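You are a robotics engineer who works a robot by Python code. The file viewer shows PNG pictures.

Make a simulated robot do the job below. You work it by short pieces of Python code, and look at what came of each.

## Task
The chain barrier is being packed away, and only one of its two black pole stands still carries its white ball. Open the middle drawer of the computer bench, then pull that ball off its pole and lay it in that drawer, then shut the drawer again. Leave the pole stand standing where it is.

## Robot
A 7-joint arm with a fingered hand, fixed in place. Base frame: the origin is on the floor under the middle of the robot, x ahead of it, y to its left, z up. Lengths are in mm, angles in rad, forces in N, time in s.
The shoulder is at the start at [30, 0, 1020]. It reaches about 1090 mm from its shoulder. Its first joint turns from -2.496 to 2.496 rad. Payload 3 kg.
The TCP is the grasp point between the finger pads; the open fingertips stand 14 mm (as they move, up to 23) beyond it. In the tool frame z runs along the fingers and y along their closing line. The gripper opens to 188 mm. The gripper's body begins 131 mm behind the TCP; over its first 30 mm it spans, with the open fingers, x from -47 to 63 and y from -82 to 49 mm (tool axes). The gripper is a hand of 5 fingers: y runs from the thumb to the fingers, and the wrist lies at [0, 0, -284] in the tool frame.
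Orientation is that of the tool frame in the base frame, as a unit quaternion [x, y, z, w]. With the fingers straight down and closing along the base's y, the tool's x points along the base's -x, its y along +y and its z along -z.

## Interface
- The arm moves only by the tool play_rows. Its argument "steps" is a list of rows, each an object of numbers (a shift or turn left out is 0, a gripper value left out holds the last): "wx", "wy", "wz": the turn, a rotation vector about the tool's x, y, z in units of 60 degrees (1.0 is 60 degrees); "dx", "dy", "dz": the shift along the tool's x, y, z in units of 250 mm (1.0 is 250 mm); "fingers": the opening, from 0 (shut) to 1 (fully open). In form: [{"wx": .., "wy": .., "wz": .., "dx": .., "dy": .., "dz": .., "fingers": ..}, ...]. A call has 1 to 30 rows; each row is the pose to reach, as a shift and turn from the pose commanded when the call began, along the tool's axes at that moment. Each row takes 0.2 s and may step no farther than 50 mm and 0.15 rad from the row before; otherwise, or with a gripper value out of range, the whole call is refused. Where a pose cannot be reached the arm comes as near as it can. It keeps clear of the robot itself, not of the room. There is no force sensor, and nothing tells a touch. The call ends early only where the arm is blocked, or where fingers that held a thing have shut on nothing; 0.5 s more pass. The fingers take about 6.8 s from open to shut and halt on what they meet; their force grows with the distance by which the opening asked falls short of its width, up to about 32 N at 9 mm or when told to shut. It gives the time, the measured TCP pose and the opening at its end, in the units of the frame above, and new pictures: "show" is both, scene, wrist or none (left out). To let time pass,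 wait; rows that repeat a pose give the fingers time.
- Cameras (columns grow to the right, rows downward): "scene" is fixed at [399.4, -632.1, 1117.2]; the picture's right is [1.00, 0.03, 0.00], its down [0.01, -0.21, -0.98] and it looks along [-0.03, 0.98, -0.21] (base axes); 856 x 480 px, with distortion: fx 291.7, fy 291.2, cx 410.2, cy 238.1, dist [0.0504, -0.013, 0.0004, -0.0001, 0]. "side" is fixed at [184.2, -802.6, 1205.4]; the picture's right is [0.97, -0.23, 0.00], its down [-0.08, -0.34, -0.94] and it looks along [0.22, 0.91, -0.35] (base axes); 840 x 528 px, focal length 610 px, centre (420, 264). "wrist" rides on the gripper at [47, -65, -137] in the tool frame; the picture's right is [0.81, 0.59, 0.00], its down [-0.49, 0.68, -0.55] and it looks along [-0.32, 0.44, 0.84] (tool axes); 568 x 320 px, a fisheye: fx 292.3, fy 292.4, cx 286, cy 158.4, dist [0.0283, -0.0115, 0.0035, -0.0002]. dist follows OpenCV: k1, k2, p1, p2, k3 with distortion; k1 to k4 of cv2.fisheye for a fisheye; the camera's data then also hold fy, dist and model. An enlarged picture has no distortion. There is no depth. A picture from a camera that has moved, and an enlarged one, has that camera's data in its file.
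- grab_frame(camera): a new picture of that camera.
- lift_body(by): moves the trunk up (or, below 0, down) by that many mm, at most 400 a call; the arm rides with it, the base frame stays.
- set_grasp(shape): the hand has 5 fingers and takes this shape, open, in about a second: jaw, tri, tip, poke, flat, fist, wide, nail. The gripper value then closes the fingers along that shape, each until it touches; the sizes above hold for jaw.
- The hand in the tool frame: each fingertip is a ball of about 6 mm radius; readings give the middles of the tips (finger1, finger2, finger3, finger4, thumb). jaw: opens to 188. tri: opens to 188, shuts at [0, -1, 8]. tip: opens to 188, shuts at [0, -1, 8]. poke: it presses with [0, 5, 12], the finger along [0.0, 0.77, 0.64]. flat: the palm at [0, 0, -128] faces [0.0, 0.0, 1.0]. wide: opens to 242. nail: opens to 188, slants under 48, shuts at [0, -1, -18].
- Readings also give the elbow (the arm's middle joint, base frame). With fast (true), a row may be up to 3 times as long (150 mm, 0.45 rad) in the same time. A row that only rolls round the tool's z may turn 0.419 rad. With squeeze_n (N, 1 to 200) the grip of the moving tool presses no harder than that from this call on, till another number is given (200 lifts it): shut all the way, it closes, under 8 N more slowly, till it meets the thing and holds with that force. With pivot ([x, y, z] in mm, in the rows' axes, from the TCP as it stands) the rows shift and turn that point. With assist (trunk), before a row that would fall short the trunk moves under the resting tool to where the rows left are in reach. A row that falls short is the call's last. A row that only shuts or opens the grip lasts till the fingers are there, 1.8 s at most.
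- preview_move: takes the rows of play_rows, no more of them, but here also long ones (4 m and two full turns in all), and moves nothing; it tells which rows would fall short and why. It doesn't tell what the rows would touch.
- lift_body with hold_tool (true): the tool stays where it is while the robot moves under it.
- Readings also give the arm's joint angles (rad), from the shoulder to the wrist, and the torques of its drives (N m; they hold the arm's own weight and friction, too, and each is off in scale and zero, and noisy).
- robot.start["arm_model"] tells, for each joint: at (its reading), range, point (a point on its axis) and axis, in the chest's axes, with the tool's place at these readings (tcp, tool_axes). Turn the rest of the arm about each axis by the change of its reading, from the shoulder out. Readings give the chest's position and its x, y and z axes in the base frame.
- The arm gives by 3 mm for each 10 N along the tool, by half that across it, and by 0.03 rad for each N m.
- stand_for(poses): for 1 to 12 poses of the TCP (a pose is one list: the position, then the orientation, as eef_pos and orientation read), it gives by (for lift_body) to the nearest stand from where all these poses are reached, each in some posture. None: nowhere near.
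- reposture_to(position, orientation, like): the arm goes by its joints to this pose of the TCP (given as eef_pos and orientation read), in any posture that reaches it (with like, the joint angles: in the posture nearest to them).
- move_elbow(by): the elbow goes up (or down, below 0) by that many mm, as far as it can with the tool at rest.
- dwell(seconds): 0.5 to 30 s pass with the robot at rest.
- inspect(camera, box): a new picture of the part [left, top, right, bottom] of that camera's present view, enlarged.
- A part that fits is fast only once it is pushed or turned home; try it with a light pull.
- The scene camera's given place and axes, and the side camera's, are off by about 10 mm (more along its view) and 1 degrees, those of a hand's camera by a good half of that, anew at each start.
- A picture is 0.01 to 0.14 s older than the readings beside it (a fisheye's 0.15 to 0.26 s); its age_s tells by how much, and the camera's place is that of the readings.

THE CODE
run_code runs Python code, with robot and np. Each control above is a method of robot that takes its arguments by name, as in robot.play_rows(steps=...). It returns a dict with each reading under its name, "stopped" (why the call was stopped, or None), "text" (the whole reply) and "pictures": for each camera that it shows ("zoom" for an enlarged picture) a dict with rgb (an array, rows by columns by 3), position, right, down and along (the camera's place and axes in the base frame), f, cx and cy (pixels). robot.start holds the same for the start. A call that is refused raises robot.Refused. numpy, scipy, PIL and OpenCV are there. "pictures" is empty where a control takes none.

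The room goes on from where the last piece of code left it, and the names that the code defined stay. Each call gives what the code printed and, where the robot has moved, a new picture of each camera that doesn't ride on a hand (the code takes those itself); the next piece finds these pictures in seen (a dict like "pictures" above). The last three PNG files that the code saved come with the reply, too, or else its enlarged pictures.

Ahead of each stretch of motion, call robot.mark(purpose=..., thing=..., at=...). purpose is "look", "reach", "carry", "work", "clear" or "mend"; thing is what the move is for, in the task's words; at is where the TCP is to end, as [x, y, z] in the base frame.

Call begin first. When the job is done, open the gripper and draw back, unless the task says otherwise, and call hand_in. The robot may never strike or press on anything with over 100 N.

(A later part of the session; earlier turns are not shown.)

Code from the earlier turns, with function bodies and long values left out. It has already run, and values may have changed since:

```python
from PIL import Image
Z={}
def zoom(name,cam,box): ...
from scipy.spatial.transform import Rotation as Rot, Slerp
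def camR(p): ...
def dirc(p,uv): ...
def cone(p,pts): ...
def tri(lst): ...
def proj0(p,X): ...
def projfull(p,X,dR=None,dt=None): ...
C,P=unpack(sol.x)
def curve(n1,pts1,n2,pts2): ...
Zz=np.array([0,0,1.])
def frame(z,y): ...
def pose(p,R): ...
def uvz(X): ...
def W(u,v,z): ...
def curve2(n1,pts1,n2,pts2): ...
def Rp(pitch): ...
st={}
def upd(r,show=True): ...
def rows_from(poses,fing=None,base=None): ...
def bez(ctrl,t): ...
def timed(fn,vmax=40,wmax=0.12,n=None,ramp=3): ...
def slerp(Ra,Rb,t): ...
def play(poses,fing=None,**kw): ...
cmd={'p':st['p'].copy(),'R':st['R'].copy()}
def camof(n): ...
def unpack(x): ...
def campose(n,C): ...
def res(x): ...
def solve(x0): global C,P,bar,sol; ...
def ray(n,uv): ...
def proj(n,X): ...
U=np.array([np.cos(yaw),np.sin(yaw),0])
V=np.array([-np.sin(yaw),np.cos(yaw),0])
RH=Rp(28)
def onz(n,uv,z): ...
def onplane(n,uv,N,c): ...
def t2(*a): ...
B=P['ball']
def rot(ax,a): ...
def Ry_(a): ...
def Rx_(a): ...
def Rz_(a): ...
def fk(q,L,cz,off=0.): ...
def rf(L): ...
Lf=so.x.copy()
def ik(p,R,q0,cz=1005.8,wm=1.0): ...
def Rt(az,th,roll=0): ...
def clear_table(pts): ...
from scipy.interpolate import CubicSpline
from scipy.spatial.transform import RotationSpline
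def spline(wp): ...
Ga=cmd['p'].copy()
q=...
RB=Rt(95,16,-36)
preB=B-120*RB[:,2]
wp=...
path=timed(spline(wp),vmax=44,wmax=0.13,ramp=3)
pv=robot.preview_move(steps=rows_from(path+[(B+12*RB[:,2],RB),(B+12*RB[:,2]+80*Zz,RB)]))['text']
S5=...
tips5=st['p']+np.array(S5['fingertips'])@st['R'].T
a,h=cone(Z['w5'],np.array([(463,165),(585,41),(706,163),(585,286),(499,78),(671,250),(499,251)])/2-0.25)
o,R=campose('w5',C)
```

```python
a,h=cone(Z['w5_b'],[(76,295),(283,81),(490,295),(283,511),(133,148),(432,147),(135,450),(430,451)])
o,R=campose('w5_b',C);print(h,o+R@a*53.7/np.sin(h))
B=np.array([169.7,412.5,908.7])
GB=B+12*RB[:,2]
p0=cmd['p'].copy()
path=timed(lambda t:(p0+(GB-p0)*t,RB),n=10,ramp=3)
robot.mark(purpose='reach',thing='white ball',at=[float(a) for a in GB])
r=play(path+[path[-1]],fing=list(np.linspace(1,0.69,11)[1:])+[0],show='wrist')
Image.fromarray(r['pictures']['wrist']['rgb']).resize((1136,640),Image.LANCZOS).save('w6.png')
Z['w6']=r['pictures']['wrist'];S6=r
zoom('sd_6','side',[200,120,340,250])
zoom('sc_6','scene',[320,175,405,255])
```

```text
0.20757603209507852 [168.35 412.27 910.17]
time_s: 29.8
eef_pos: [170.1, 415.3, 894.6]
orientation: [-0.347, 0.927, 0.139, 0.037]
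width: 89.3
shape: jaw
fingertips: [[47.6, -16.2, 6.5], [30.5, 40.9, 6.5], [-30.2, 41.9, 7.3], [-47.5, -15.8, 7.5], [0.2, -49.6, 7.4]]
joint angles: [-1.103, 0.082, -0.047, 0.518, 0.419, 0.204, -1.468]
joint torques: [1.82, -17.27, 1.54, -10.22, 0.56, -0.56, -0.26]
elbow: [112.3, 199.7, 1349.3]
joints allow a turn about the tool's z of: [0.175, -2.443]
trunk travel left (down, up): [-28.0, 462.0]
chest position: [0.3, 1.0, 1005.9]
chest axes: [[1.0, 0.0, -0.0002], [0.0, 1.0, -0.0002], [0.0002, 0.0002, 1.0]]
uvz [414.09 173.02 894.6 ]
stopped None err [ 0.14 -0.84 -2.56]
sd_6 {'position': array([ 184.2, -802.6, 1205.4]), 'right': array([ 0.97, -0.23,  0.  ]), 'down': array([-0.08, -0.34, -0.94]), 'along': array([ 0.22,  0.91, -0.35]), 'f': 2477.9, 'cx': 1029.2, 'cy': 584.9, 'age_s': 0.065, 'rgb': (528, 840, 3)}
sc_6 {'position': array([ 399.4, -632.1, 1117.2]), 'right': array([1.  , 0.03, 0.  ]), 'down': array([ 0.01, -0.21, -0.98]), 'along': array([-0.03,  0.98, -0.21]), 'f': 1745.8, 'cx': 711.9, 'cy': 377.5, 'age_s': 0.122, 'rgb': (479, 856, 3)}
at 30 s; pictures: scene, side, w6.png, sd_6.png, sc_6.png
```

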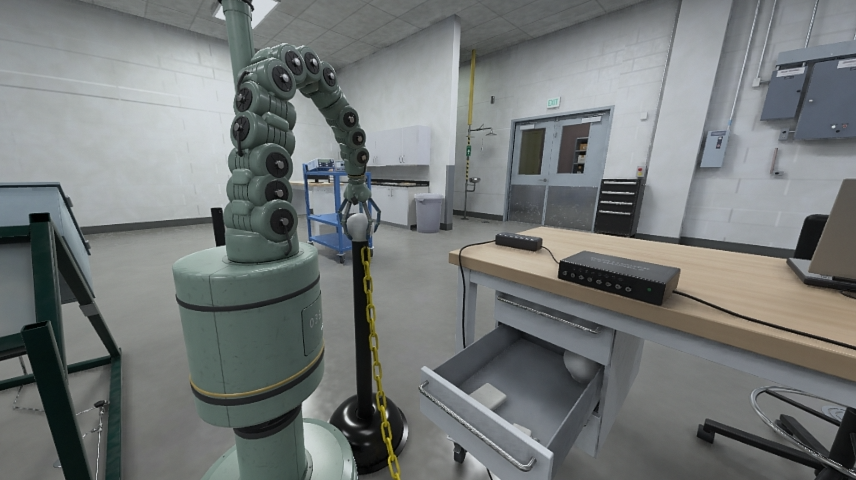

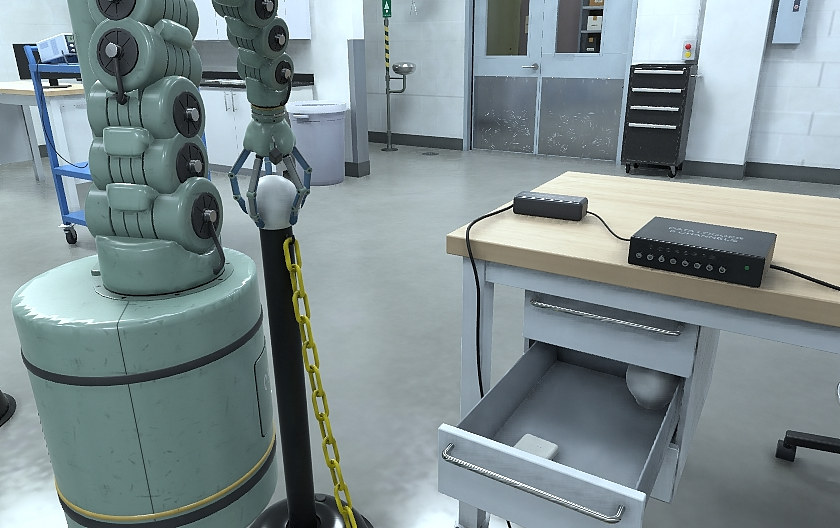

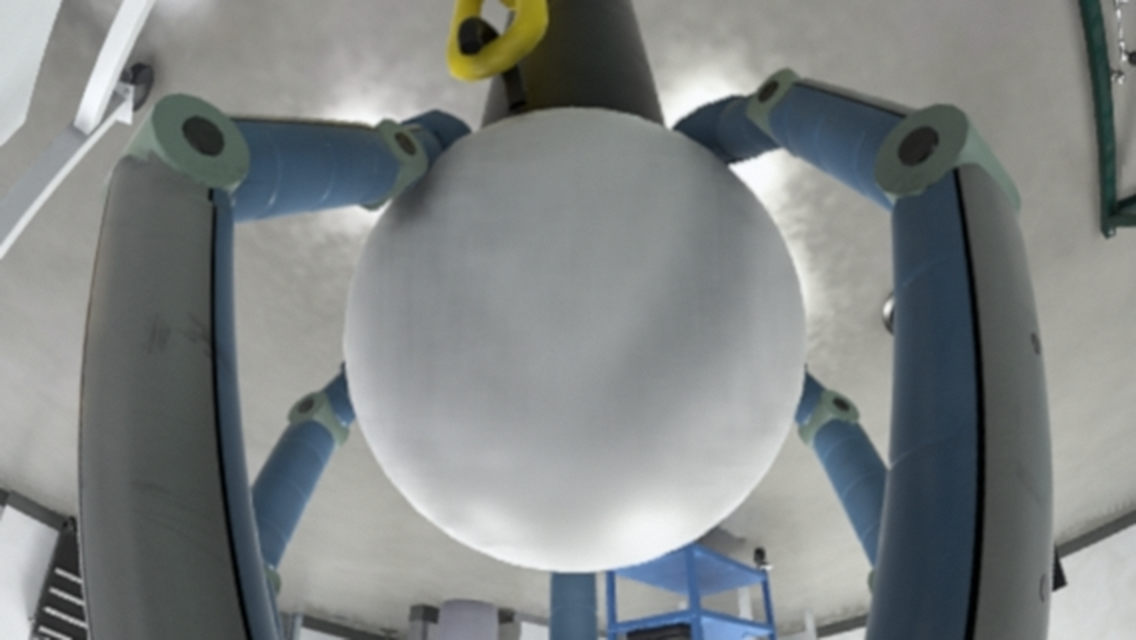

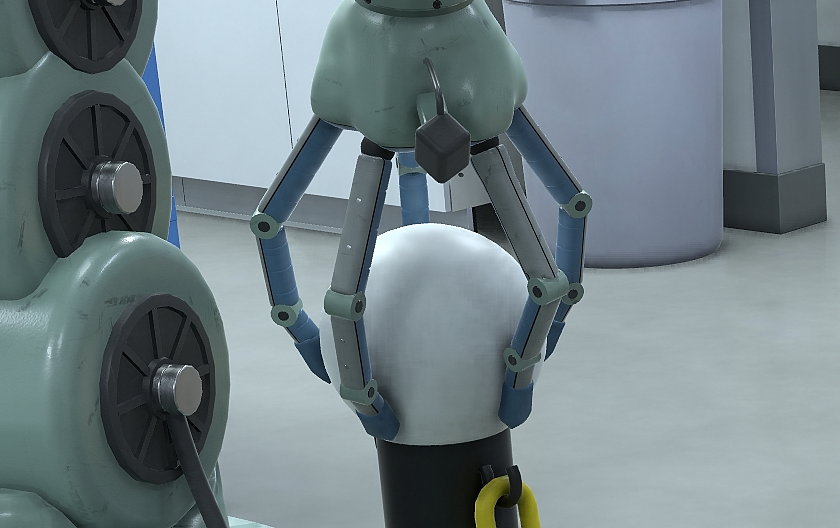

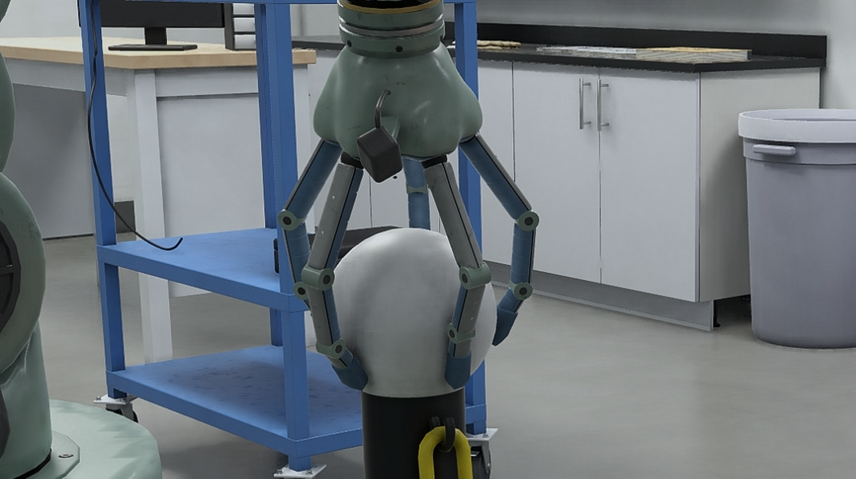

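```python
zoom('sc_base0','scene',[310,380,430,480])
up=[2,5,9,13,18,24,31,39,48,57,64,68]
path=[(GB+h*Zz,RB) for h in up]
robot.mark(purpose='work',thing='white ball',at=[float(a) for a in path[-1][0]])
r=play(path,fing=0,show='wrist')
Z['w7']=r['pictures']['wrist'];S7=r
Image.fromarray(r['pictures']['wrist']['rgb']).resize((1136,640),Image.LANCZOS).save('w7.png')
zoom('sc_7','scene',[320,175,405,255])
zoom('sd_7','side',[200,120,340,250])
```

```text
sc_base0 {'position': array([ 399.4, -632.1, 1117.2]), 'right': array([1.  , 0.03, 0.  ]), 'down': array([ 0.01, -0.21, -0.98]), 'along': array([-0.03,  0.98, -0.21]), 'f': 1458.7, 'cx': 625.4, 'cy': -699.4, 'age_s': 0.122, 'rgb': (479, 856, 3)}
time_s: 32.7
eef_pos: [169.4, 414.5, 965.4]
orientation: [-0.346, 0.928, 0.134, 0.038]
width: 88.8
shape: jaw
fingertips: [[47.6, -16.2, 6.5], [30.5, 40.9, 6.5], [-30.2, 41.9, 7.3], [-47.5, -15.8, 7.5], [0.2, -49.6, 7.4]]
joint angles: [-1.065, 0.049, -0.091, 0.469, 0.412, 0.3, -1.395]
joint torques: [2.08, -9.23, 1.5, -5.05, 0.27, -0.54, -0.27]
elbow: [92.5, 179.2, 1382.2]
joints allow a turn about the tool's z of: [0.0, -2.443]
trunk travel left (down, up): [-28.0, 462.0]
chest position: [0.1, 0.8, 1006.0]
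chest axes: [[1.0, 0.0, 0.0], [0.0, 1.0, 0.0], [0.0, 0.0, 1.0]]
uvz [413.03 172.95 965.4 ]
stopped None err [-0.92 -0.91  0.24]
sc_7 {'position': array([ 399.4, -632.1, 1117.2]), 'right': array([1.  , 0.03, 0.  ]), 'down': array([ 0.01, -0.21, -0.98]), 'along': array([-0.03,  0.98, -0.21]), 'f': 1745.8, 'cx': 711.9, 'cy': 377.5, 'age_s': 0.117, 'rgb': (479, 856, 3)}
sd_7 {'position': array([ 184.2, -802.6, 1205.4]), 'right': array([ 0.97, -0.23,  0.  ]), 'down': array([-0.08, -0.34, -0.94]), 'along': array([ 0.22,  0.91, -0.35]), 'f': 2477.9, 'cx': 1029.2, 'cy': 584.9, 'age_s': 0.06, 'rgb': (528, 840, 3)}
at 33 s; pictures: scene, side, w7.png, sc_7.png, sd_7.png
```

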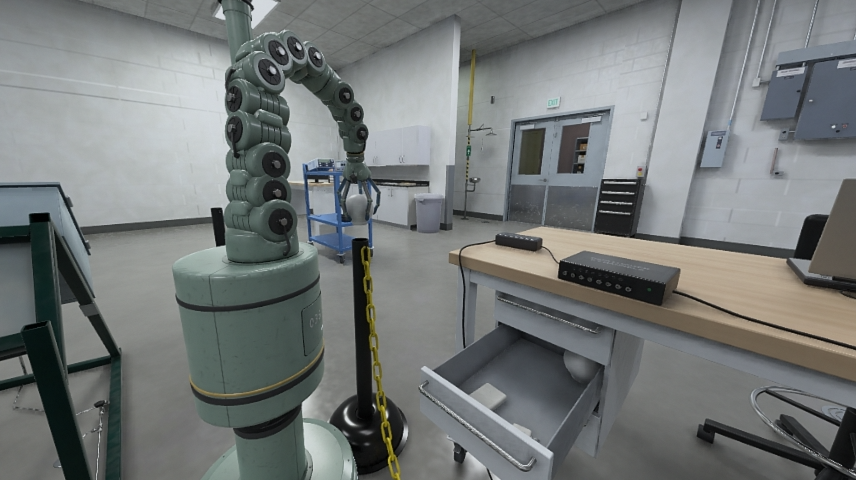

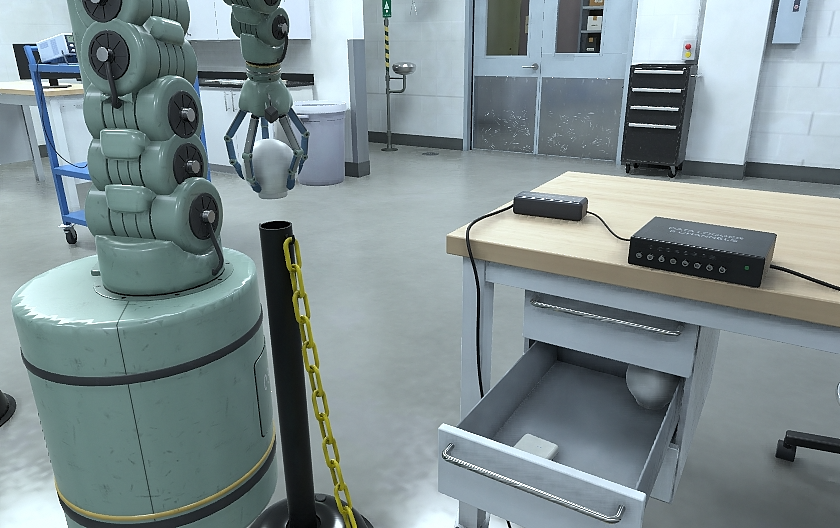

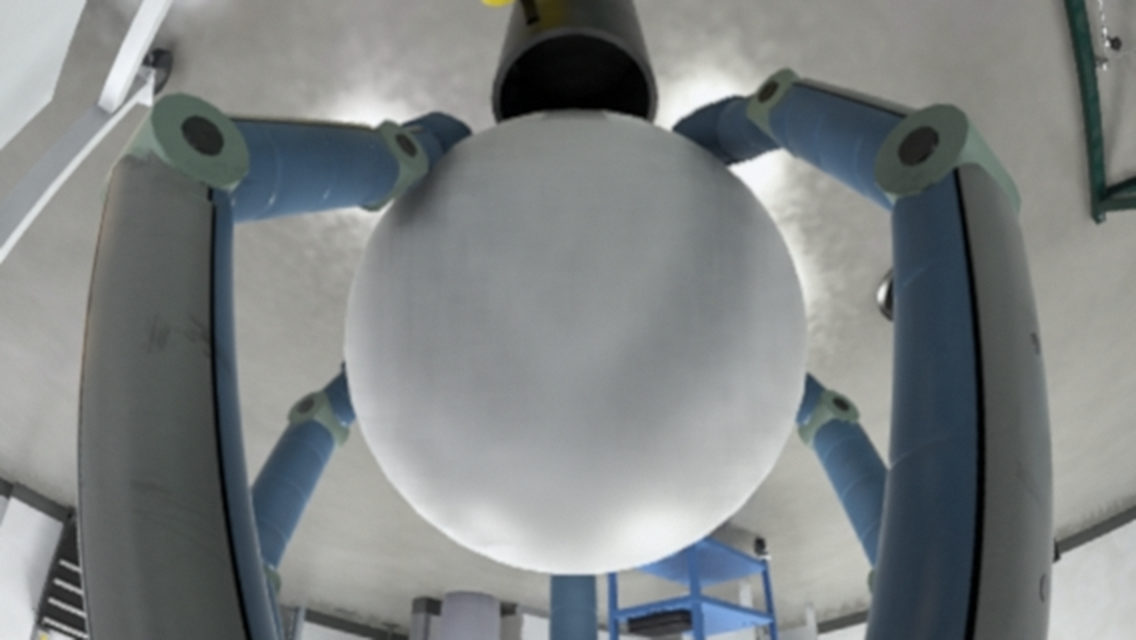

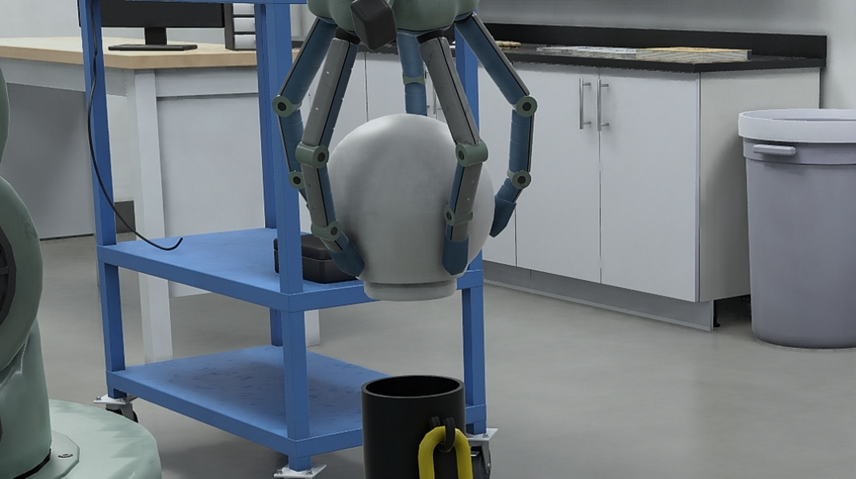

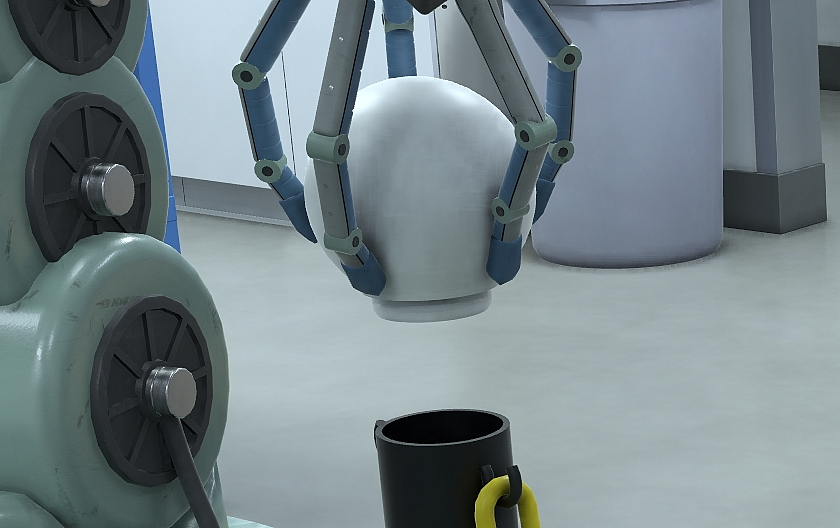

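```python
zoom('sc_8','scene',[410,310,620,480])
zoom('sc_8b','scene',[460,370,560,450])
zoom('sd_8','side',[425,325,720,528])
```

```text
sc_8 {'position': array([ 399.4, -632.1, 1117.2]), 'right': array([1.  , 0.03, 0.  ]), 'down': array([ 0.01, -0.21, -0.98]), 'along': array([-0.03,  0.98, -0.21]), 'f': 845.1, 'cx': 131.3, 'cy': -203.7, 'age_s': 0.117, 'rgb': (479, 856, 3)}
sc_8b {'position': array([ 399.4, -632.1, 1117.2]), 'right': array([1.  , 0.03, 0.  ]), 'down': array([ 0.01, -0.21, -0.98]), 'along': array([-0.03,  0.98, -0.21]), 'f': 1794.6, 'cx': -173.5, 'cy': -796.3, 'age_s': 0.117, 'rgb': (479, 856, 3)}
sd_8 {'position': array([ 184.2, -802.6, 1205.4]), 'right': array([ 0.97, -0.23,  0.  ]), 'down': array([-0.08, -0.34, -0.94]), 'along': array([ 0.22,  0.91, -0.35]), 'f': 1586.8, 'cx': 23.3, 'cy': -158.7, 'age_s': 0.06, 'rgb': (528, 840, 3)}
at 33 s; pictures: sc_8.png, sc_8b.png, sd_8.png
```

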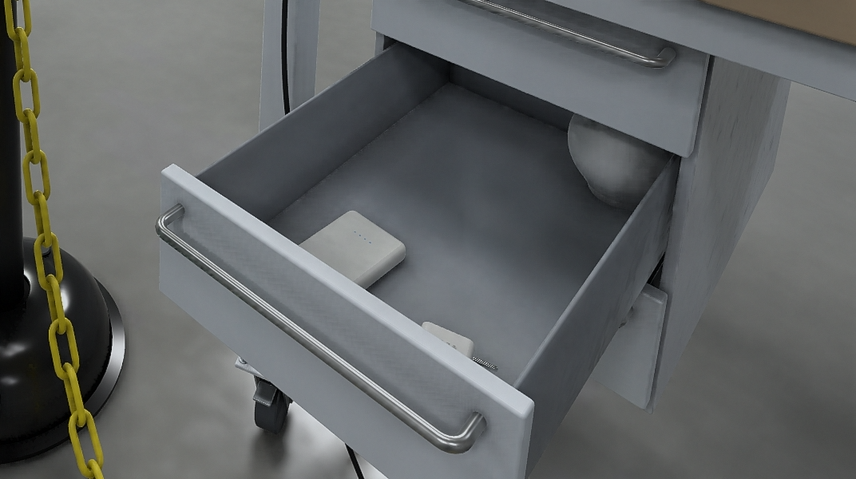

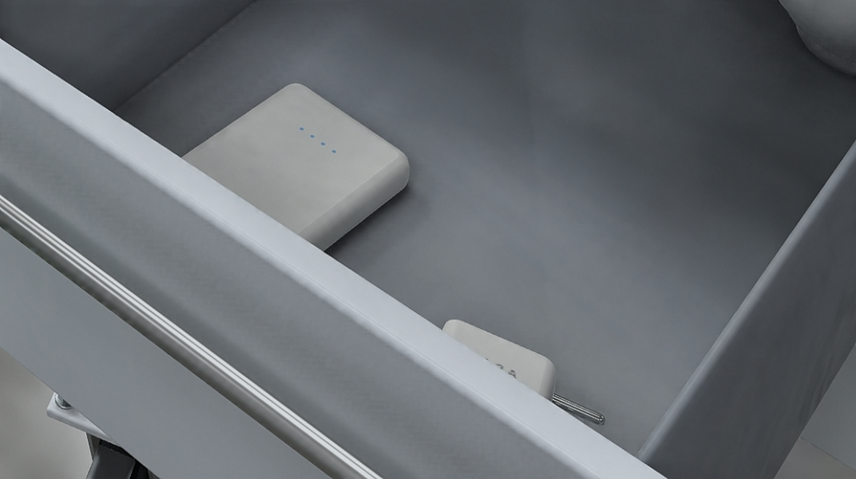

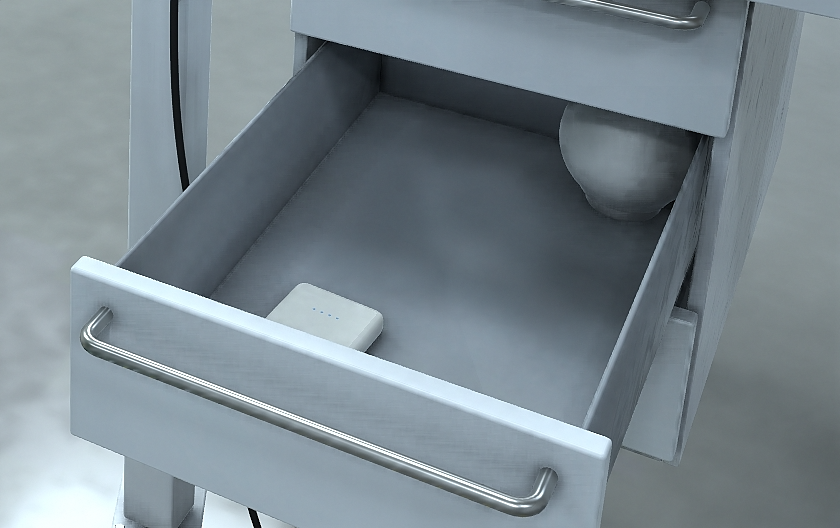

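```python
zoom('sd_8b','side',[500,420,580,470])
print('front TL',t2(('sd_8',(72,268)),('sc_8',(162,171))))
print('front BL',t2(('sd_8',(71,434)),('sc_8',(159,290))))
print('front TR',t2(('sd_8',(607,454)),('sc_8',(528,415))))
print('post L',t2(('sd_8',(107,314)),('sc_8',(180,210))))
print('post R',t2(('sd_8',(548,476)),('sc_8',(478,421))))
print('back left floor corner',t2(('sd_8',(381,92)),('sc_8',(450,82))))
print('left wall top',t2(('sd_8',(117,265)),('sc_8',(197,176))))
print('right wall top',t2(('sd_8',(584,428)),('sc_8',(515,386))))
print('top drawer BR',t2(('sd_8',(724,137)),('sc_8',(688,157))))
print('top drawer BL',t2(('sd_8',(290,30)),('sc_8',(372,28))))
for v in [-295,-298,-301]:
    print(v,[uvz(onplane(n,uv,V,v)) for n,uv in [('sd_8',(210,297)),('sd_8',(381,92)),('sc_8',(266,222)),('sc_8',(450,82)),('sc_8b',(114,110))]])
for n,pts in [('sd_8',[(567,103),(559,130),(562,158),(572,176),(583,189),(664,205),(673,200)]),('sc_8',[(573,114),(568,135),(571,155),(579,171),(587,180),(636,205)])]:
    a,h=cone(Z[n],pts);o,R=campose(n,C);print('ball2',n,uvz(o+R@a*53.7/np.sin(h)))
for z in [510,520]:
    print(z,'charger',uvz(onz('sc_8b',(450,318),z)),uvz(onz('sc_8b',(553,361),z)),uvz(onz('sc_8b',(603,418),z-5)))
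    print(z,'bank',uvz(onz('sc_8b',(295,81),z)),uvz(onz('sc_8b',(408,154),z)),uvz(onz('sc_8b',(305,236),z)))
```

```text
sd_8b {'position': array([ 184.2, -802.6, 1205.4]), 'right': array([ 0.97, -0.23,  0.  ]), 'down': array([-0.08, -0.34, -0.94]), 'along': array([ 0.22,  0.91, -0.35]), 'f': 6405.8, 'cx': -840.0, 'cy': -1636.5, 'age_s': 0.06, 'rgb': (528, 840, 3)}
front TL (array([ 292.17, -278.97,  617.96]), array([0.1, 0.1]))
front BL (array([ 290.04, -279.41,  492.9 ]), array([0.3, 0.3]))
front TR (array([ 296.26, -599.96,  615.2 ]), array([0.1, 0.1]))
post L (array([ 286.15, -307.3 ,  598.02]), array([0.3, 0.3]))
post R (array([ 286.31, -573.98,  596.48]), array([0.2, 0.2]))
back left floor corner (array([ 820.76, -298.88,  494.64]), array([0.1, 0.1]))
left wall top (array([ 320.72, -295.58,  608.12]), array([0.6, 0.6]))
right wall top (array([ 314.35, -584.47,  611.82]), array([0.3, 0.3]))
top drawer BR (array([ 643.81, -600.23,  628.47]), array([0.1, 0.1]))
top drawer BL (array([ 649.92, -274.83,  625.93]), array([0.4, 0.4]))
-295 [array([ 466.96, -295.  ,  493.1 ]), array([ 833.08, -295.  ,  487.6 ]), array([ 429.92, -295.  ,  496.88]), array([ 829.55, -295.  ,  489.3 ]), array([ 431.19, -295.  ,  494.86])]
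-298 [array([ 460.21, -298.  ,  498.43]), array([ 823.59, -298.  ,  492.97]), array([ 425.78, -298.  ,  501.03]), array([ 822.73, -298.  ,  493.5 ]), array([ 427.04, -298.  ,  499.03])]
-301 [array([ 453.47, -301.  ,  503.77]), array([ 814.1 , -301.  ,  498.35]), array([ 421.65, -301.  ,  505.18]), array([ 815.91, -301.  ,  497.7 ]), array([ 422.9 , -301.  ,  503.19])]
ball2 sd_8 [ 739.88 -526.48  555.18]
ball2 sc_8 [ 691.85 -541.67  586.56]
510 charger [ 421.24 -473.16  510.  ] [ 431.87 -511.34  510.  ] [ 425.87 -534.46  505.  ]
510 bank [ 495.71 -353.51  510.  ] [ 491.83 -415.22  510.  ] [ 415.45 -409.25  510.  ]
520 charger [ 411.2 -477.6  520. ] [ 421.65 -515.15  520.  ] [ 415.84 -537.85  515.  ]
520 bank [ 484.43 -359.93  520.  ] [ 480.62 -420.62  520.  ] [ 405.5  -414.75  520.  ]
at 33 s; pictures: sd_8b.png
```

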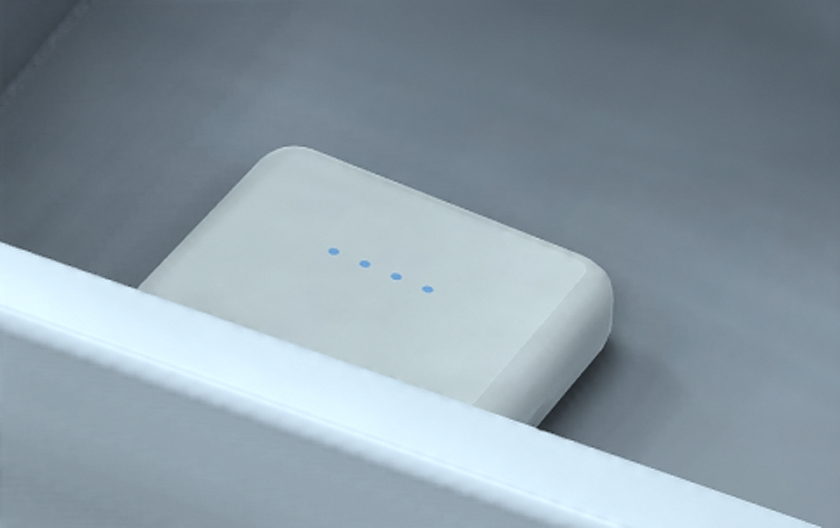

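```python
print('LEDs',t2(('sd_8b',(334,251)),('sc_8b',(301.5,129))),t2(('sd_8b',(428,289)),('sc_8b',(334,151.5))))
BOX={'top':([565,-2000,812],[1290,-140,849]),'apron':([583,-2000,755],[1290,-160,812]),'h1':([598,-580,728],[640,-300,743]),'d1':([637,-601,626],[700,-278,770]),
'wl':([310,-298,490],[640,-290,612]),'wr':([310,-592,490],[640,-583,612]),'fr':([288,-601,490],[312,-279,619]),'bank':([370,-422,497],[488,-352,520]),'chg':([340,-540,497],[427,-472,522]),
'cord':([510,-260,300],[570,-205,885]),'logger':([540,-700,849],[705,-490,903])}
def handpts(p,R,tipr):
    L=[]
    for a in np.radians([-18,54,126,198,270]):
        e=np.array([np.cos(a),np.sin(a),0])
        ch=[e*45+[0,0,-128],e*(50+0.5*tipr)+[0,0,-72],e*(tipr+18)+[0,0,-24],e*tipr+[0,0,8]]
        for c1,c2 in zip(ch[:-1],ch[1:]): L+=[(x,9) for x in np.linspace(c1,c2,5)]
    L+=[(np.array([0,0,z]),60) for z in [-145,-190,-240,-284]]+[(np.array([50,-70,-148]),25)]
    return np.array([p+R@x for x,_ in L]),np.array([r_ for _,r_ in L])
def clearance(p,R,tipr,ball=True):
    X,rr=handpts(p,R,tipr)
    if ball: X=np.vstack([X,p-15*R[:,2]]);rr=np.append(rr,54)
    w=np.stack([X@U,X@V,X[:,2]],1)
    d={k:(np.linalg.norm(np.maximum(np.maximum(np.array(lo)-w,w-np.array(hi)),0),axis=1)-rr).min() for k,(lo,hi) in BOX.items()}
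    return [(k,int(v)) for k,v in sorted(d.items(),key=lambda t:t[1])[:3]]
RP=Rt(42,16,-36)
PL=W(526,-482,555)+15*RP[:,2]
print(uvz(PL),clearance(PL,RP,67))
p0=cmd['p'].copy()
wp=[(p0,RB),(W(420,60,985),Rt(84,16,-36)),(W(400,-170,945),Rt(62,16,-36)),(W(405,-380,800),Rt(46,16,-36)),(W(465,-470,650),RP),(PL+45*Zz-14*U,RP),(PL+6*Zz,RP)]
path=timed(spline(wp),vmax=44,wmax=0.12,ramp=4)
q=np.array(st['r']['joint angles'])
for p,R in path:
    q,e=ik(p,R,q);print(uvz(p).round(),q,round(e,1),clearance(p,R,51),int(clear_table(fk(q,Lf,1005.8)[2])[0]))
print(len(path),robot.preview_move(steps=rows_from(path+[(PL-6*Zz,RP)]))['text'])
```

```text
LEDs (array([ 468.14, -374.27,  511.81]), array([0.1, 0.1])) (array([ 467.16, -391.91,  511.27]), array([0.1, 0.1]))
[ 530.13 -482.22  540.58] [('bank', 6), ('wr', 10), ('chg', 26)]
[415. 163. 968.] [-1.06  0.05 -0.07  0.47  0.35  0.3  -1.36] 0.0 [('top', 298), ('cord', 317), ('apron', 338)] 358
[416. 142. 972.] [-1.03  0.04 -0.04  0.47  0.28  0.3  -1.34] 0.0 [('top', 285), ('cord', 300), ('apron', 326)] 341
[419. 109. 978.] [-0.98  0.03 -0.    0.48  0.2   0.3  -1.3 ] 0.0 [('top', 266), ('cord', 275), ('apron', 307)] 316
[420.  66. 984.] [-0.9   0.02  0.04  0.48  0.09  0.31 -1.27] 0.0 [('top', 235), ('cord', 244), ('apron', 278)] 285
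[419.  22. 986.] [-0.81  0.01  0.09  0.49 -0.01  0.31 -1.24] 0.0 [('top', 206), ('cord', 215), ('apron', 250)] 257
[416. -22. 984.] [-0.72  0.01  0.13  0.49 -0.13  0.31 -1.21] 0.0 [('cord', 177), ('top', 182), ('apron', 226)] 233
[411. -65. 977.] [-0.63  0.01  0.18  0.5  -0.23  0.3  -1.18] 0.0 [('cord', 140), ('top', 165), ('apron', 209)] 213
[ 407. -107.  966.] [-0.53  0.02  0.21  0.5  -0.31  0.3  -1.17] 0.0 [('cord', 110), ('top', 157), ('apron', 198)] 199
[ 402. -149.  953.] [-0.44  0.03  0.24  0.5  -0.37  0.29 -1.19] 0.0 [('cord', 91), ('top', 150), ('apron', 187)] 193
[ 398. -190.  937.] [-0.35  0.05  0.25  0.49 -0.4   0.28 -1.22] 0.0 [('cord', 79), ('top', 141), ('apron', 179)] 188
[ 396. -229.  918.] [-0.28  0.07  0.26  0.48 -0.41  0.27 -1.25] 0.0 [('cord', 65), ('top', 131), ('apron', 167)] 182
[ 395. -267.  896.] [-0.22  0.1   0.26  0.47 -0.41  0.25 -1.3 ] 0.0 [('cord', 57), ('top', 121), ('apron', 154)] 175
[ 396. -304.  871.] [-0.17  0.14  0.27  0.45 -0.39  0.24 -1.34] 0.0 [('cord', 61), ('top', 112), ('apron', 141)] 170
[ 399. -338.  843.] [-0.15  0.18  0.27  0.43 -0.35  0.23 -1.4 ] 0.0 [('cord', 81), ('top', 103), ('apron', 129)] 166
[ 403. -369.  812.] [-0.13  0.22  0.27  0.41 -0.29  0.22 -1.47] 0.0 [('top', 93), ('cord', 95), ('apron', 117)] 162
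[ 409. -397.  779.] [-0.12  0.26  0.27  0.38 -0.21  0.21 -1.55] 0.0 [('top', 87), ('cord', 103), ('apron', 105)] 159
[ 417. -422.  744.] [-0.13  0.31  0.26  0.34 -0.1   0.21 -1.64] 0.0 [('top', 81), ('logger', 88), ('apron', 96)] 161
[ 430. -444.  708.] [-0.12  0.36  0.24  0.31  0.04  0.22 -1.72] 0.0 [('top', 74), ('logger', 79), ('apron', 84)] 159
[ 449. -461.  672.] [-0.08  0.41  0.18  0.26  0.18  0.23 -1.76] 0.0 [('apron', 70), ('top', 71), ('logger', 79)] 151
[ 475. -474.  639.] [ 0.05  0.46  0.05  0.21  0.29  0.25 -1.7 ] 0.0 [('apron', 52), ('wr', 55), ('h1', 60)] 135
[ 503. -481.  606.] [ 0.09  0.53 -0.01  0.14  0.27  0.28 -1.6 ] 0.0 [('wr', 33), ('h1', 44), ('logger', 44)] 117
[ 520. -482.  578.] [ 0.06  0.58 -0.    0.07  0.24  0.31 -1.55] 0.0 [('wr', 24), ('logger', 35), ('bank', 39)] 108
[ 527. -482.  557.] [ 0.05  0.62  0.    0.02  0.23  0.34 -1.52] 0.0 [('wr', 22), ('bank', 24), ('logger', 33)] 107
[ 530. -482.  547.] [ 0.04  0.65  0.01 -0.01  0.23  0.36 -1.5 ] 0.9 [('bank', 20), ('wr', 21), ('logger', 33)] 107
24 would fall short: row 25 (row 25: joint 2 at its end (1 is at the shoulder); short by 12.0 mm and 0.0 rad; no clear posture reaches the last pose from here; it does with the tool turned by [0.14, -0.227, -0.017] rad about the base axes; with assist the robot looks for a place from which the rows are in reach)
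fingertips at the last pose, as now bent (base frame): [[669.0, 29.0, 516.0], [697.0, 81.0, 532.0], [755.0, 67.0, 541.0], [761.0, 8.0, 532.0], [709.0, -14.0, 516.0]]
at 33 s; pictures: scene, side
```

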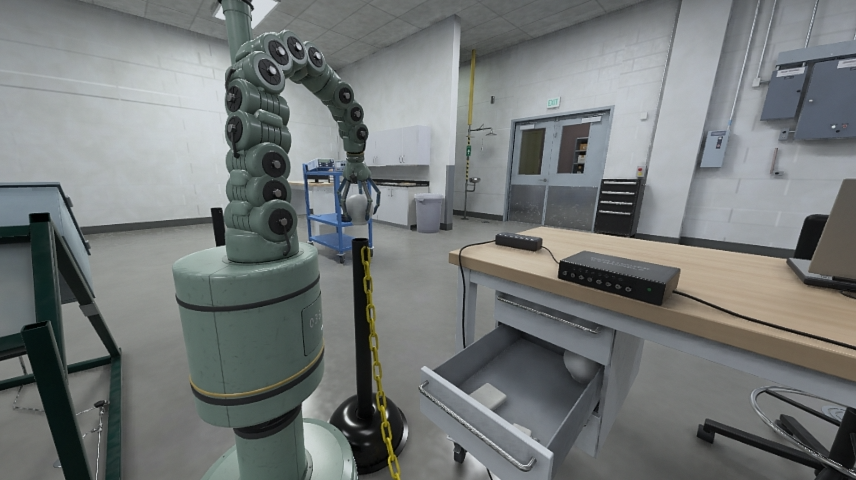

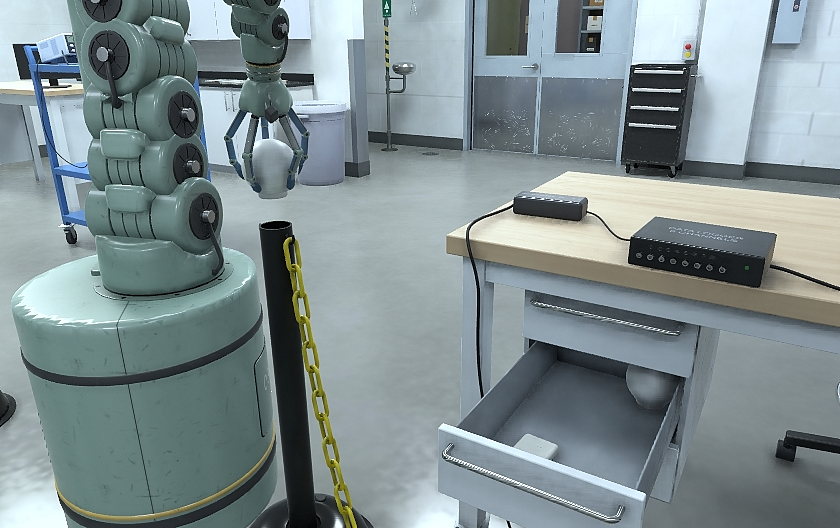

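```python
BOX['bank']=([370,-418,497],[494,-352,514])
for az in [22,28,34]:
  for u in [510,520]:
    for v in [-470,-478]:
        R=Rt(az,16,-36);p=W(u,v,555)+15*R[:,2]
        q,e=ik(p-7*Zz,R,np.array([0,0.6,0,0.05,0.2,0.3,-1.5]))
        print(az,u,v,round(q[1],3),round(e,1),clearance(p,R,67),int(clear_table(fk(q,Lf,1005.8)[2])[0]))
```

```text
22 510 -470 0.578 0.0 [('bank', -5), ('chg', 6), ('wr', 20)] 121
22 510 -478 0.588 0.0 [('bank', -1), ('chg', 6), ('wr', 12)] 121
22 520 -470 0.59 0.0 [('bank', -5), ('chg', 14), ('wr', 20)] 111
22 520 -478 0.601 0.0 [('bank', -1), ('wr', 12), ('chg', 14)] 111
28 510 -470 0.584 0.0 [('bank', -4), ('chg', 8), ('wr', 20)] 123
28 510 -478 0.595 0.0 [('bank', 0), ('chg', 8), ('wr', 12)] 123
28 520 -470 0.597 0.0 [('bank', -4), ('chg', 15), ('wr', 20)] 113
28 520 -478 0.609 0.0 [('bank', 0), ('wr', 12), ('chg', 15)] 113
34 510 -470 0.593 0.0 [('bank', -2), ('chg', 11), ('wr', 20)] 124
34 510 -478 0.605 0.0 [('bank', 4), ('chg', 11), ('wr', 12)] 124
34 520 -470 0.607 0.0 [('bank', -2), ('chg', 18), ('wr', 20)] 115
34 520 -478 0.621 0.0 [('bank', 4), ('wr', 12), ('chg', 18)] 115
at 33 s; pictures: none, as the robot has not moved
```

```python
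RP=Rt(36,16,-36)
PL=W(512,-480,555)+15*RP[:,2]
wp=[(p0,RB),(W(420,60,985),Rt(84,16,-36)),(W(398,-170,945),Rt(60,16,-36)),(W(400,-380,800),Rt(42,16,-36)),(W(455,-468,652),RP),(PL+50*Zz-13*U,RP),(PL+9*Zz,RP)]
path=timed(spline(wp),vmax=44,wmax=0.12,ramp=4)
print([clearance(p,R,51)[0] for p,R in path])
pv=robot.preview_move(steps=rows_from(path+[(PL-7*Zz,RP)]))['text'];print(len(path),pv)
if pv.startswith('every row'):
    robot.mark(purpose='carry',thing='white ball',at=[float(a) for a in PL])
    r=play(path,fing=0,show='wrist')
    Z['w9']=r['pictures']['wrist'];S9=r
    Image.fromarray(r['pictures']['wrist']['rgb']).resize((1136,640),Image.LANCZOS).save('w9.png')
    zoom('sc_9','scene',[465,335,605,455])
    zoom('sd_9','side',[500,350,680,490])
```

```text
[('top', 298), ('top', 285), ('top', 267), ('top', 236), ('top', 206), ('cord', 178), ('cord', 142), ('cord', 113), ('cord', 94), ('cord', 82), ('cord', 68), ('cord', 59), ('cord', 64), ('cord', 83), ('cord', 95), ('top', 93), ('top', 89), ('logger', 83), ('top', 78), ('wr', 57), ('wr', 36), ('wr', 26), ('wr', 23), ('bank', 22)]
24 every row is in reach
fingertips at the last pose, as now bent (base frame): [[658.0, 25.0, 515.0], [691.0, 74.0, 531.0], [747.0, 54.0, 540.0], [747.0, -6.0, 531.0], [693.0, -22.0, 515.0]]
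time_s: 38.7
eef_pos: [707.0, 24.1, 548.9]
orientation: [0.157, 0.978, 0.097, 0.099]
width: 88.9
shape: jaw
fingertips: [[47.6, -16.2, 6.5], [30.5, 40.9, 6.5], [-30.4, 42.3, 7.8], [-47.5, -15.8, 7.5], [0.2, -49.6, 7.4]]
joint angles: [-0.134, 0.616, 0.126, 0.045, 0.316, 0.309, -1.52]
joint torques: [2.45, -16.74, 1.41, -5.18, 0.33, -0.5, -0.33]
elbow: [465.8, -10.1, 965.9]
joints allow a turn about the tool's z of: [4.538, -1.745]
trunk travel left (down, up): [-28.0, 462.0]
chest position: [0.2, 0.2, 1010.2]
chest axes: [[1.0, 0.0, 0.0], [0.0, 1.0, 0.0], [0.0, 0.0, 1.0]]
uvz [ 516.54 -483.33  548.9 ]
stopped None err [ 0.46 -2.68 -0.68]
sc_9 {'position': array([ 399.4, -632.1, 1117.2]), 'right': array([1.  , 0.03, 0.  ]), 'down': array([ 0.01, -0.21, -0.98]), 'along': array([-0.03,  0.98, -0.21]), 'f': 1193.1, 'cx': -70.8, 'cy': -388.0, 'age_s': 0.123, 'rgb': (479, 856, 3)}
sd_9 {'position': array([ 184.2, -802.6, 1205.4]), 'right': array([ 0.97, -0.23,  0.  ]), 'down': array([-0.08, -0.34, -0.94]), 'along': array([ 0.22,  0.91, -0.35]), 'f': 2300.9, 'cx': -221.1, 'cy': -324.3, 'age_s': 0.066, 'rgb': (528, 840, 3)}
at 39 s; pictures: scene, side, w9.png, sc_9.png, sd_9.png
```

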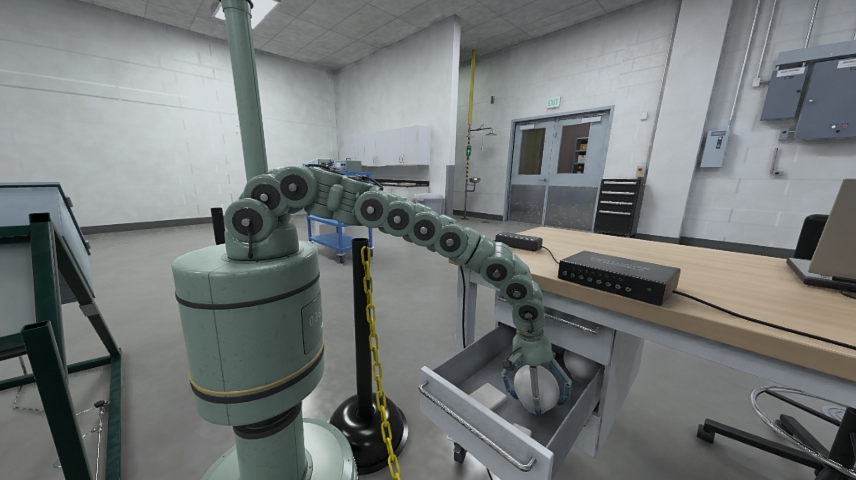

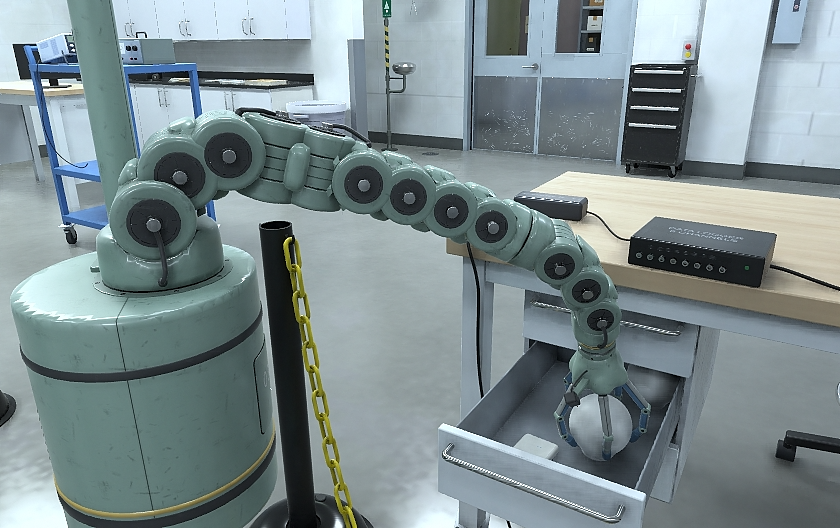

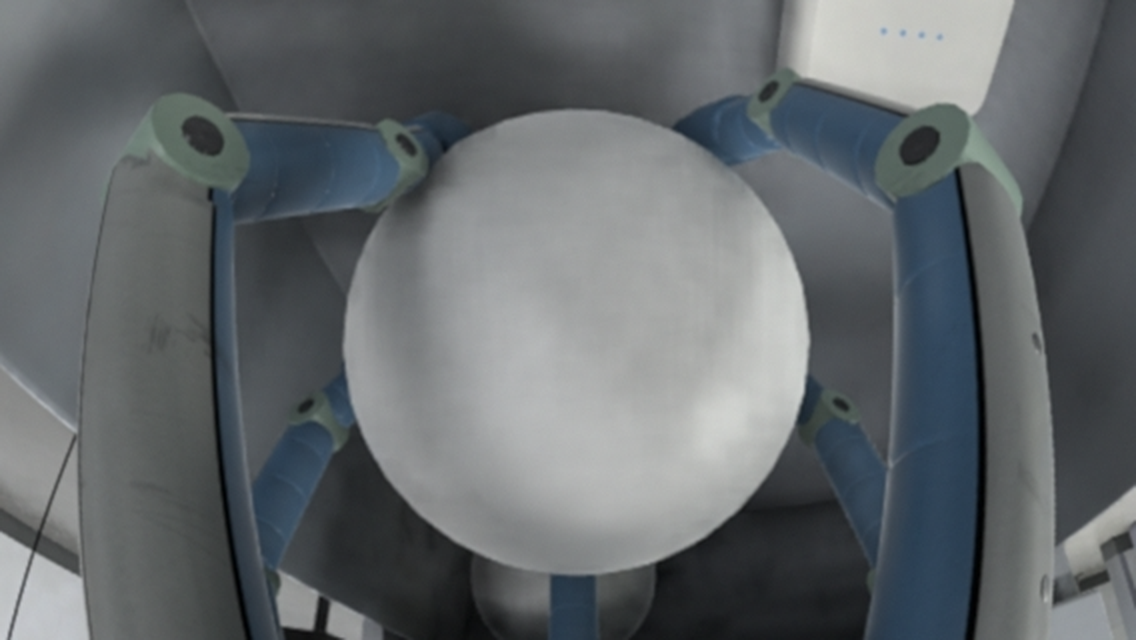

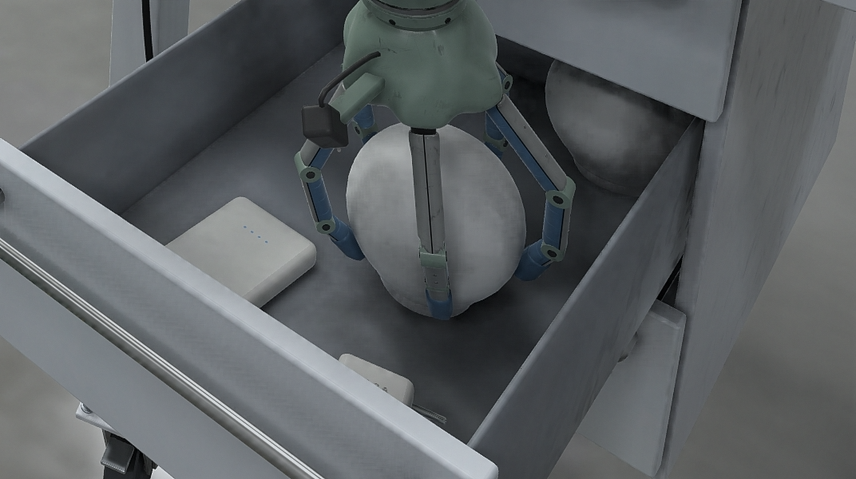

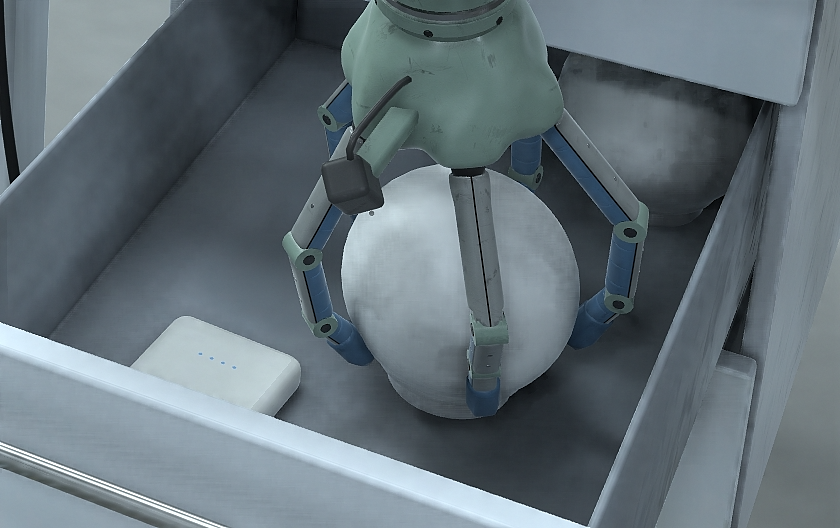

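```python
print('LEDs',t2(('sd_8b',(334,251)),('sc_8b',(301.5,129)),('w9',(469.5,18.2))),t2(('sd_8b',(428,289)),('sc_8b',(334,151.5)),('w9',(441.5,15.2))))
rs=[]
for n,pts in [('sd_9',[(341,275),(350,230),(400,175),(430,165),(530,190),(565,230),(580,290),(560,355),(362,345)]),('sc_9',[(346,195),(355,155),(385,127),(460,131),(500,160),(521,200),(525,240),(505,282),(360,247)])]:
    a,h=cone(Z[n],pts);o,R=campose(n,C);rs.append((o,R@a));print(n,uvz(o+R@a*53.7/np.sin(h)))
print(uvz(tri(rs)[0]),uvz(st['p']-15*st['R'][:,2]))
def line_u(*a):
    A=[];b=[]
    for n,uv in a:
        o,d=ray(n,uv);o=uvz(o)[1:];d=uvz(d)[1:];nn=np.array([d[1],-d[0]]);nn/=np.linalg.norm(nn);A.append(nn);b.append(nn@o)
    return np.linalg.lstsq(np.array(A),np.array(b),rcond=None)[0]
print('left floor edge v,z',line_u(('w9',(549,20)),('w9',(532,72)),('sd_9',(50,335)),('sd_9',(175,185))))
for v in [-582,-585]: print('right floor edge',uvz(onplane('w9',(93,0),V,v)),uvz(onplane('w9',(118,54),V,v)))
for v in [-295,-298]: print('left floor edge',uvz(onplane('w9',(549,20),V,v)),uvz(onplane('w9',(532,72),V,v)))
print(robot.preview_move(steps=rows_from([(PL-5*Zz,RP)]))['text'])
```

```text
LEDs (array([ 466.94, -375.01,  512.62]), array([0.4, 0.2, 0.5])) (array([ 465.12, -392.96,  512.85]), array([0.4, 0.2, 0.4]))
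sd_9 [ 507.87 -483.12  568.42]
sc_9 [ 514.95 -481.1   564.04]
[ 513.71 -481.68  564.74] [ 512.49 -482.64  563.32]
left floor edge v,z [-297.66  497.32]
right floor edge [ 424.16 -582.    495.11] [ 462.88 -582.    496.98]
right floor edge [ 424.63 -585.    491.11] [ 464.35 -585.    493.03]
left floor edge [ 471.94 -295.    495.02] [ 516.45 -295.    494.75]
left floor edge [ 470.78 -298.    497.76] [ 514.5 -298.   497.5]
every row is in reach
fingertips at the last pose, as now bent (base frame): [[658.0, 25.0, 517.0], [691.0, 74.0, 533.0], [747.0, 54.0, 543.0], [747.0, -6.0, 532.0], [693.0, -22.0, 517.0]]
at 39 s; pictures: scene, side
```

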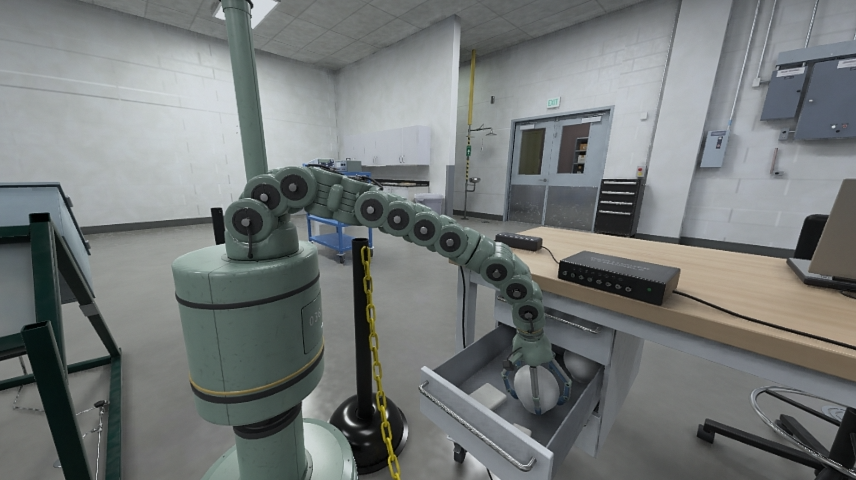

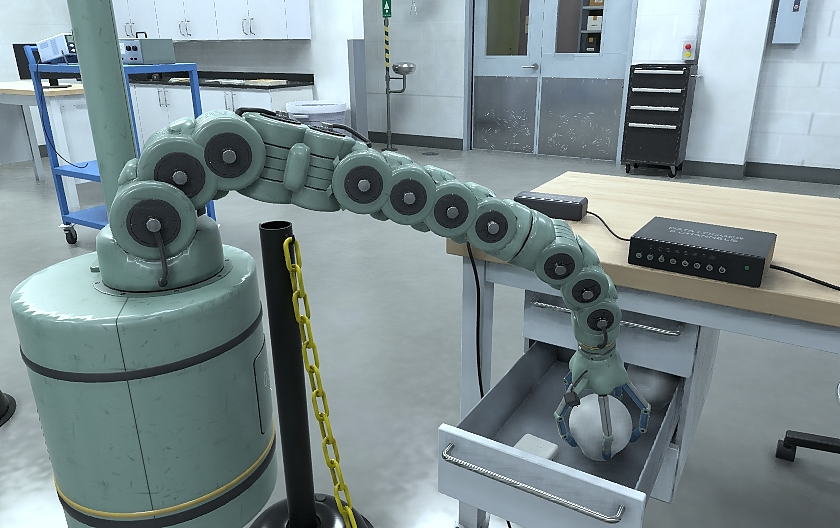

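```python
pa=cmd['p'].copy()
path=[(pa-h*Zz,RP) for h in [4,8,10.5,12]]
robot.mark(purpose='carry',thing='white ball',at=[float(a) for a in path[-1][0]])
r=play(path,fing=0)
```

```text
time_s: 40.0
eef_pos: [705.7, 24.4, 538.3]
orientation: [0.156, 0.978, 0.101, 0.099]
width: 88.8
shape: jaw
fingertips: [[47.6, -16.2, 6.5], [30.5, 40.9, 6.5], [-30.4, 42.3, 7.8], [-47.5, -15.8, 7.5], [0.2, -49.6, 7.4]]
joint angles: [-0.061, 0.623, 0.077, 0.044, 0.291, 0.302, -1.492]
joint torques: [2.41, -9.36, 0.74, -0.19, -0.12, -0.65, -0.18]
elbow: [464.8, -14.0, 955.7]
joints allow a turn about the tool's z of: [4.538, -1.745]
trunk travel left (down, up): [-33.0, 457.0]
chest position: [-0.1, 0.2, 1010.3]
chest axes: [[1.0, 0.0, 0.0003], [0.0, 1.0, 0.0], [-0.0003, 0.0, 1.0]]
uvz [ 515.84 -482.2   538.3 ]
stopped None err [-0.25 -1.55  0.72]
at 40 s; pictures: scene, side
```

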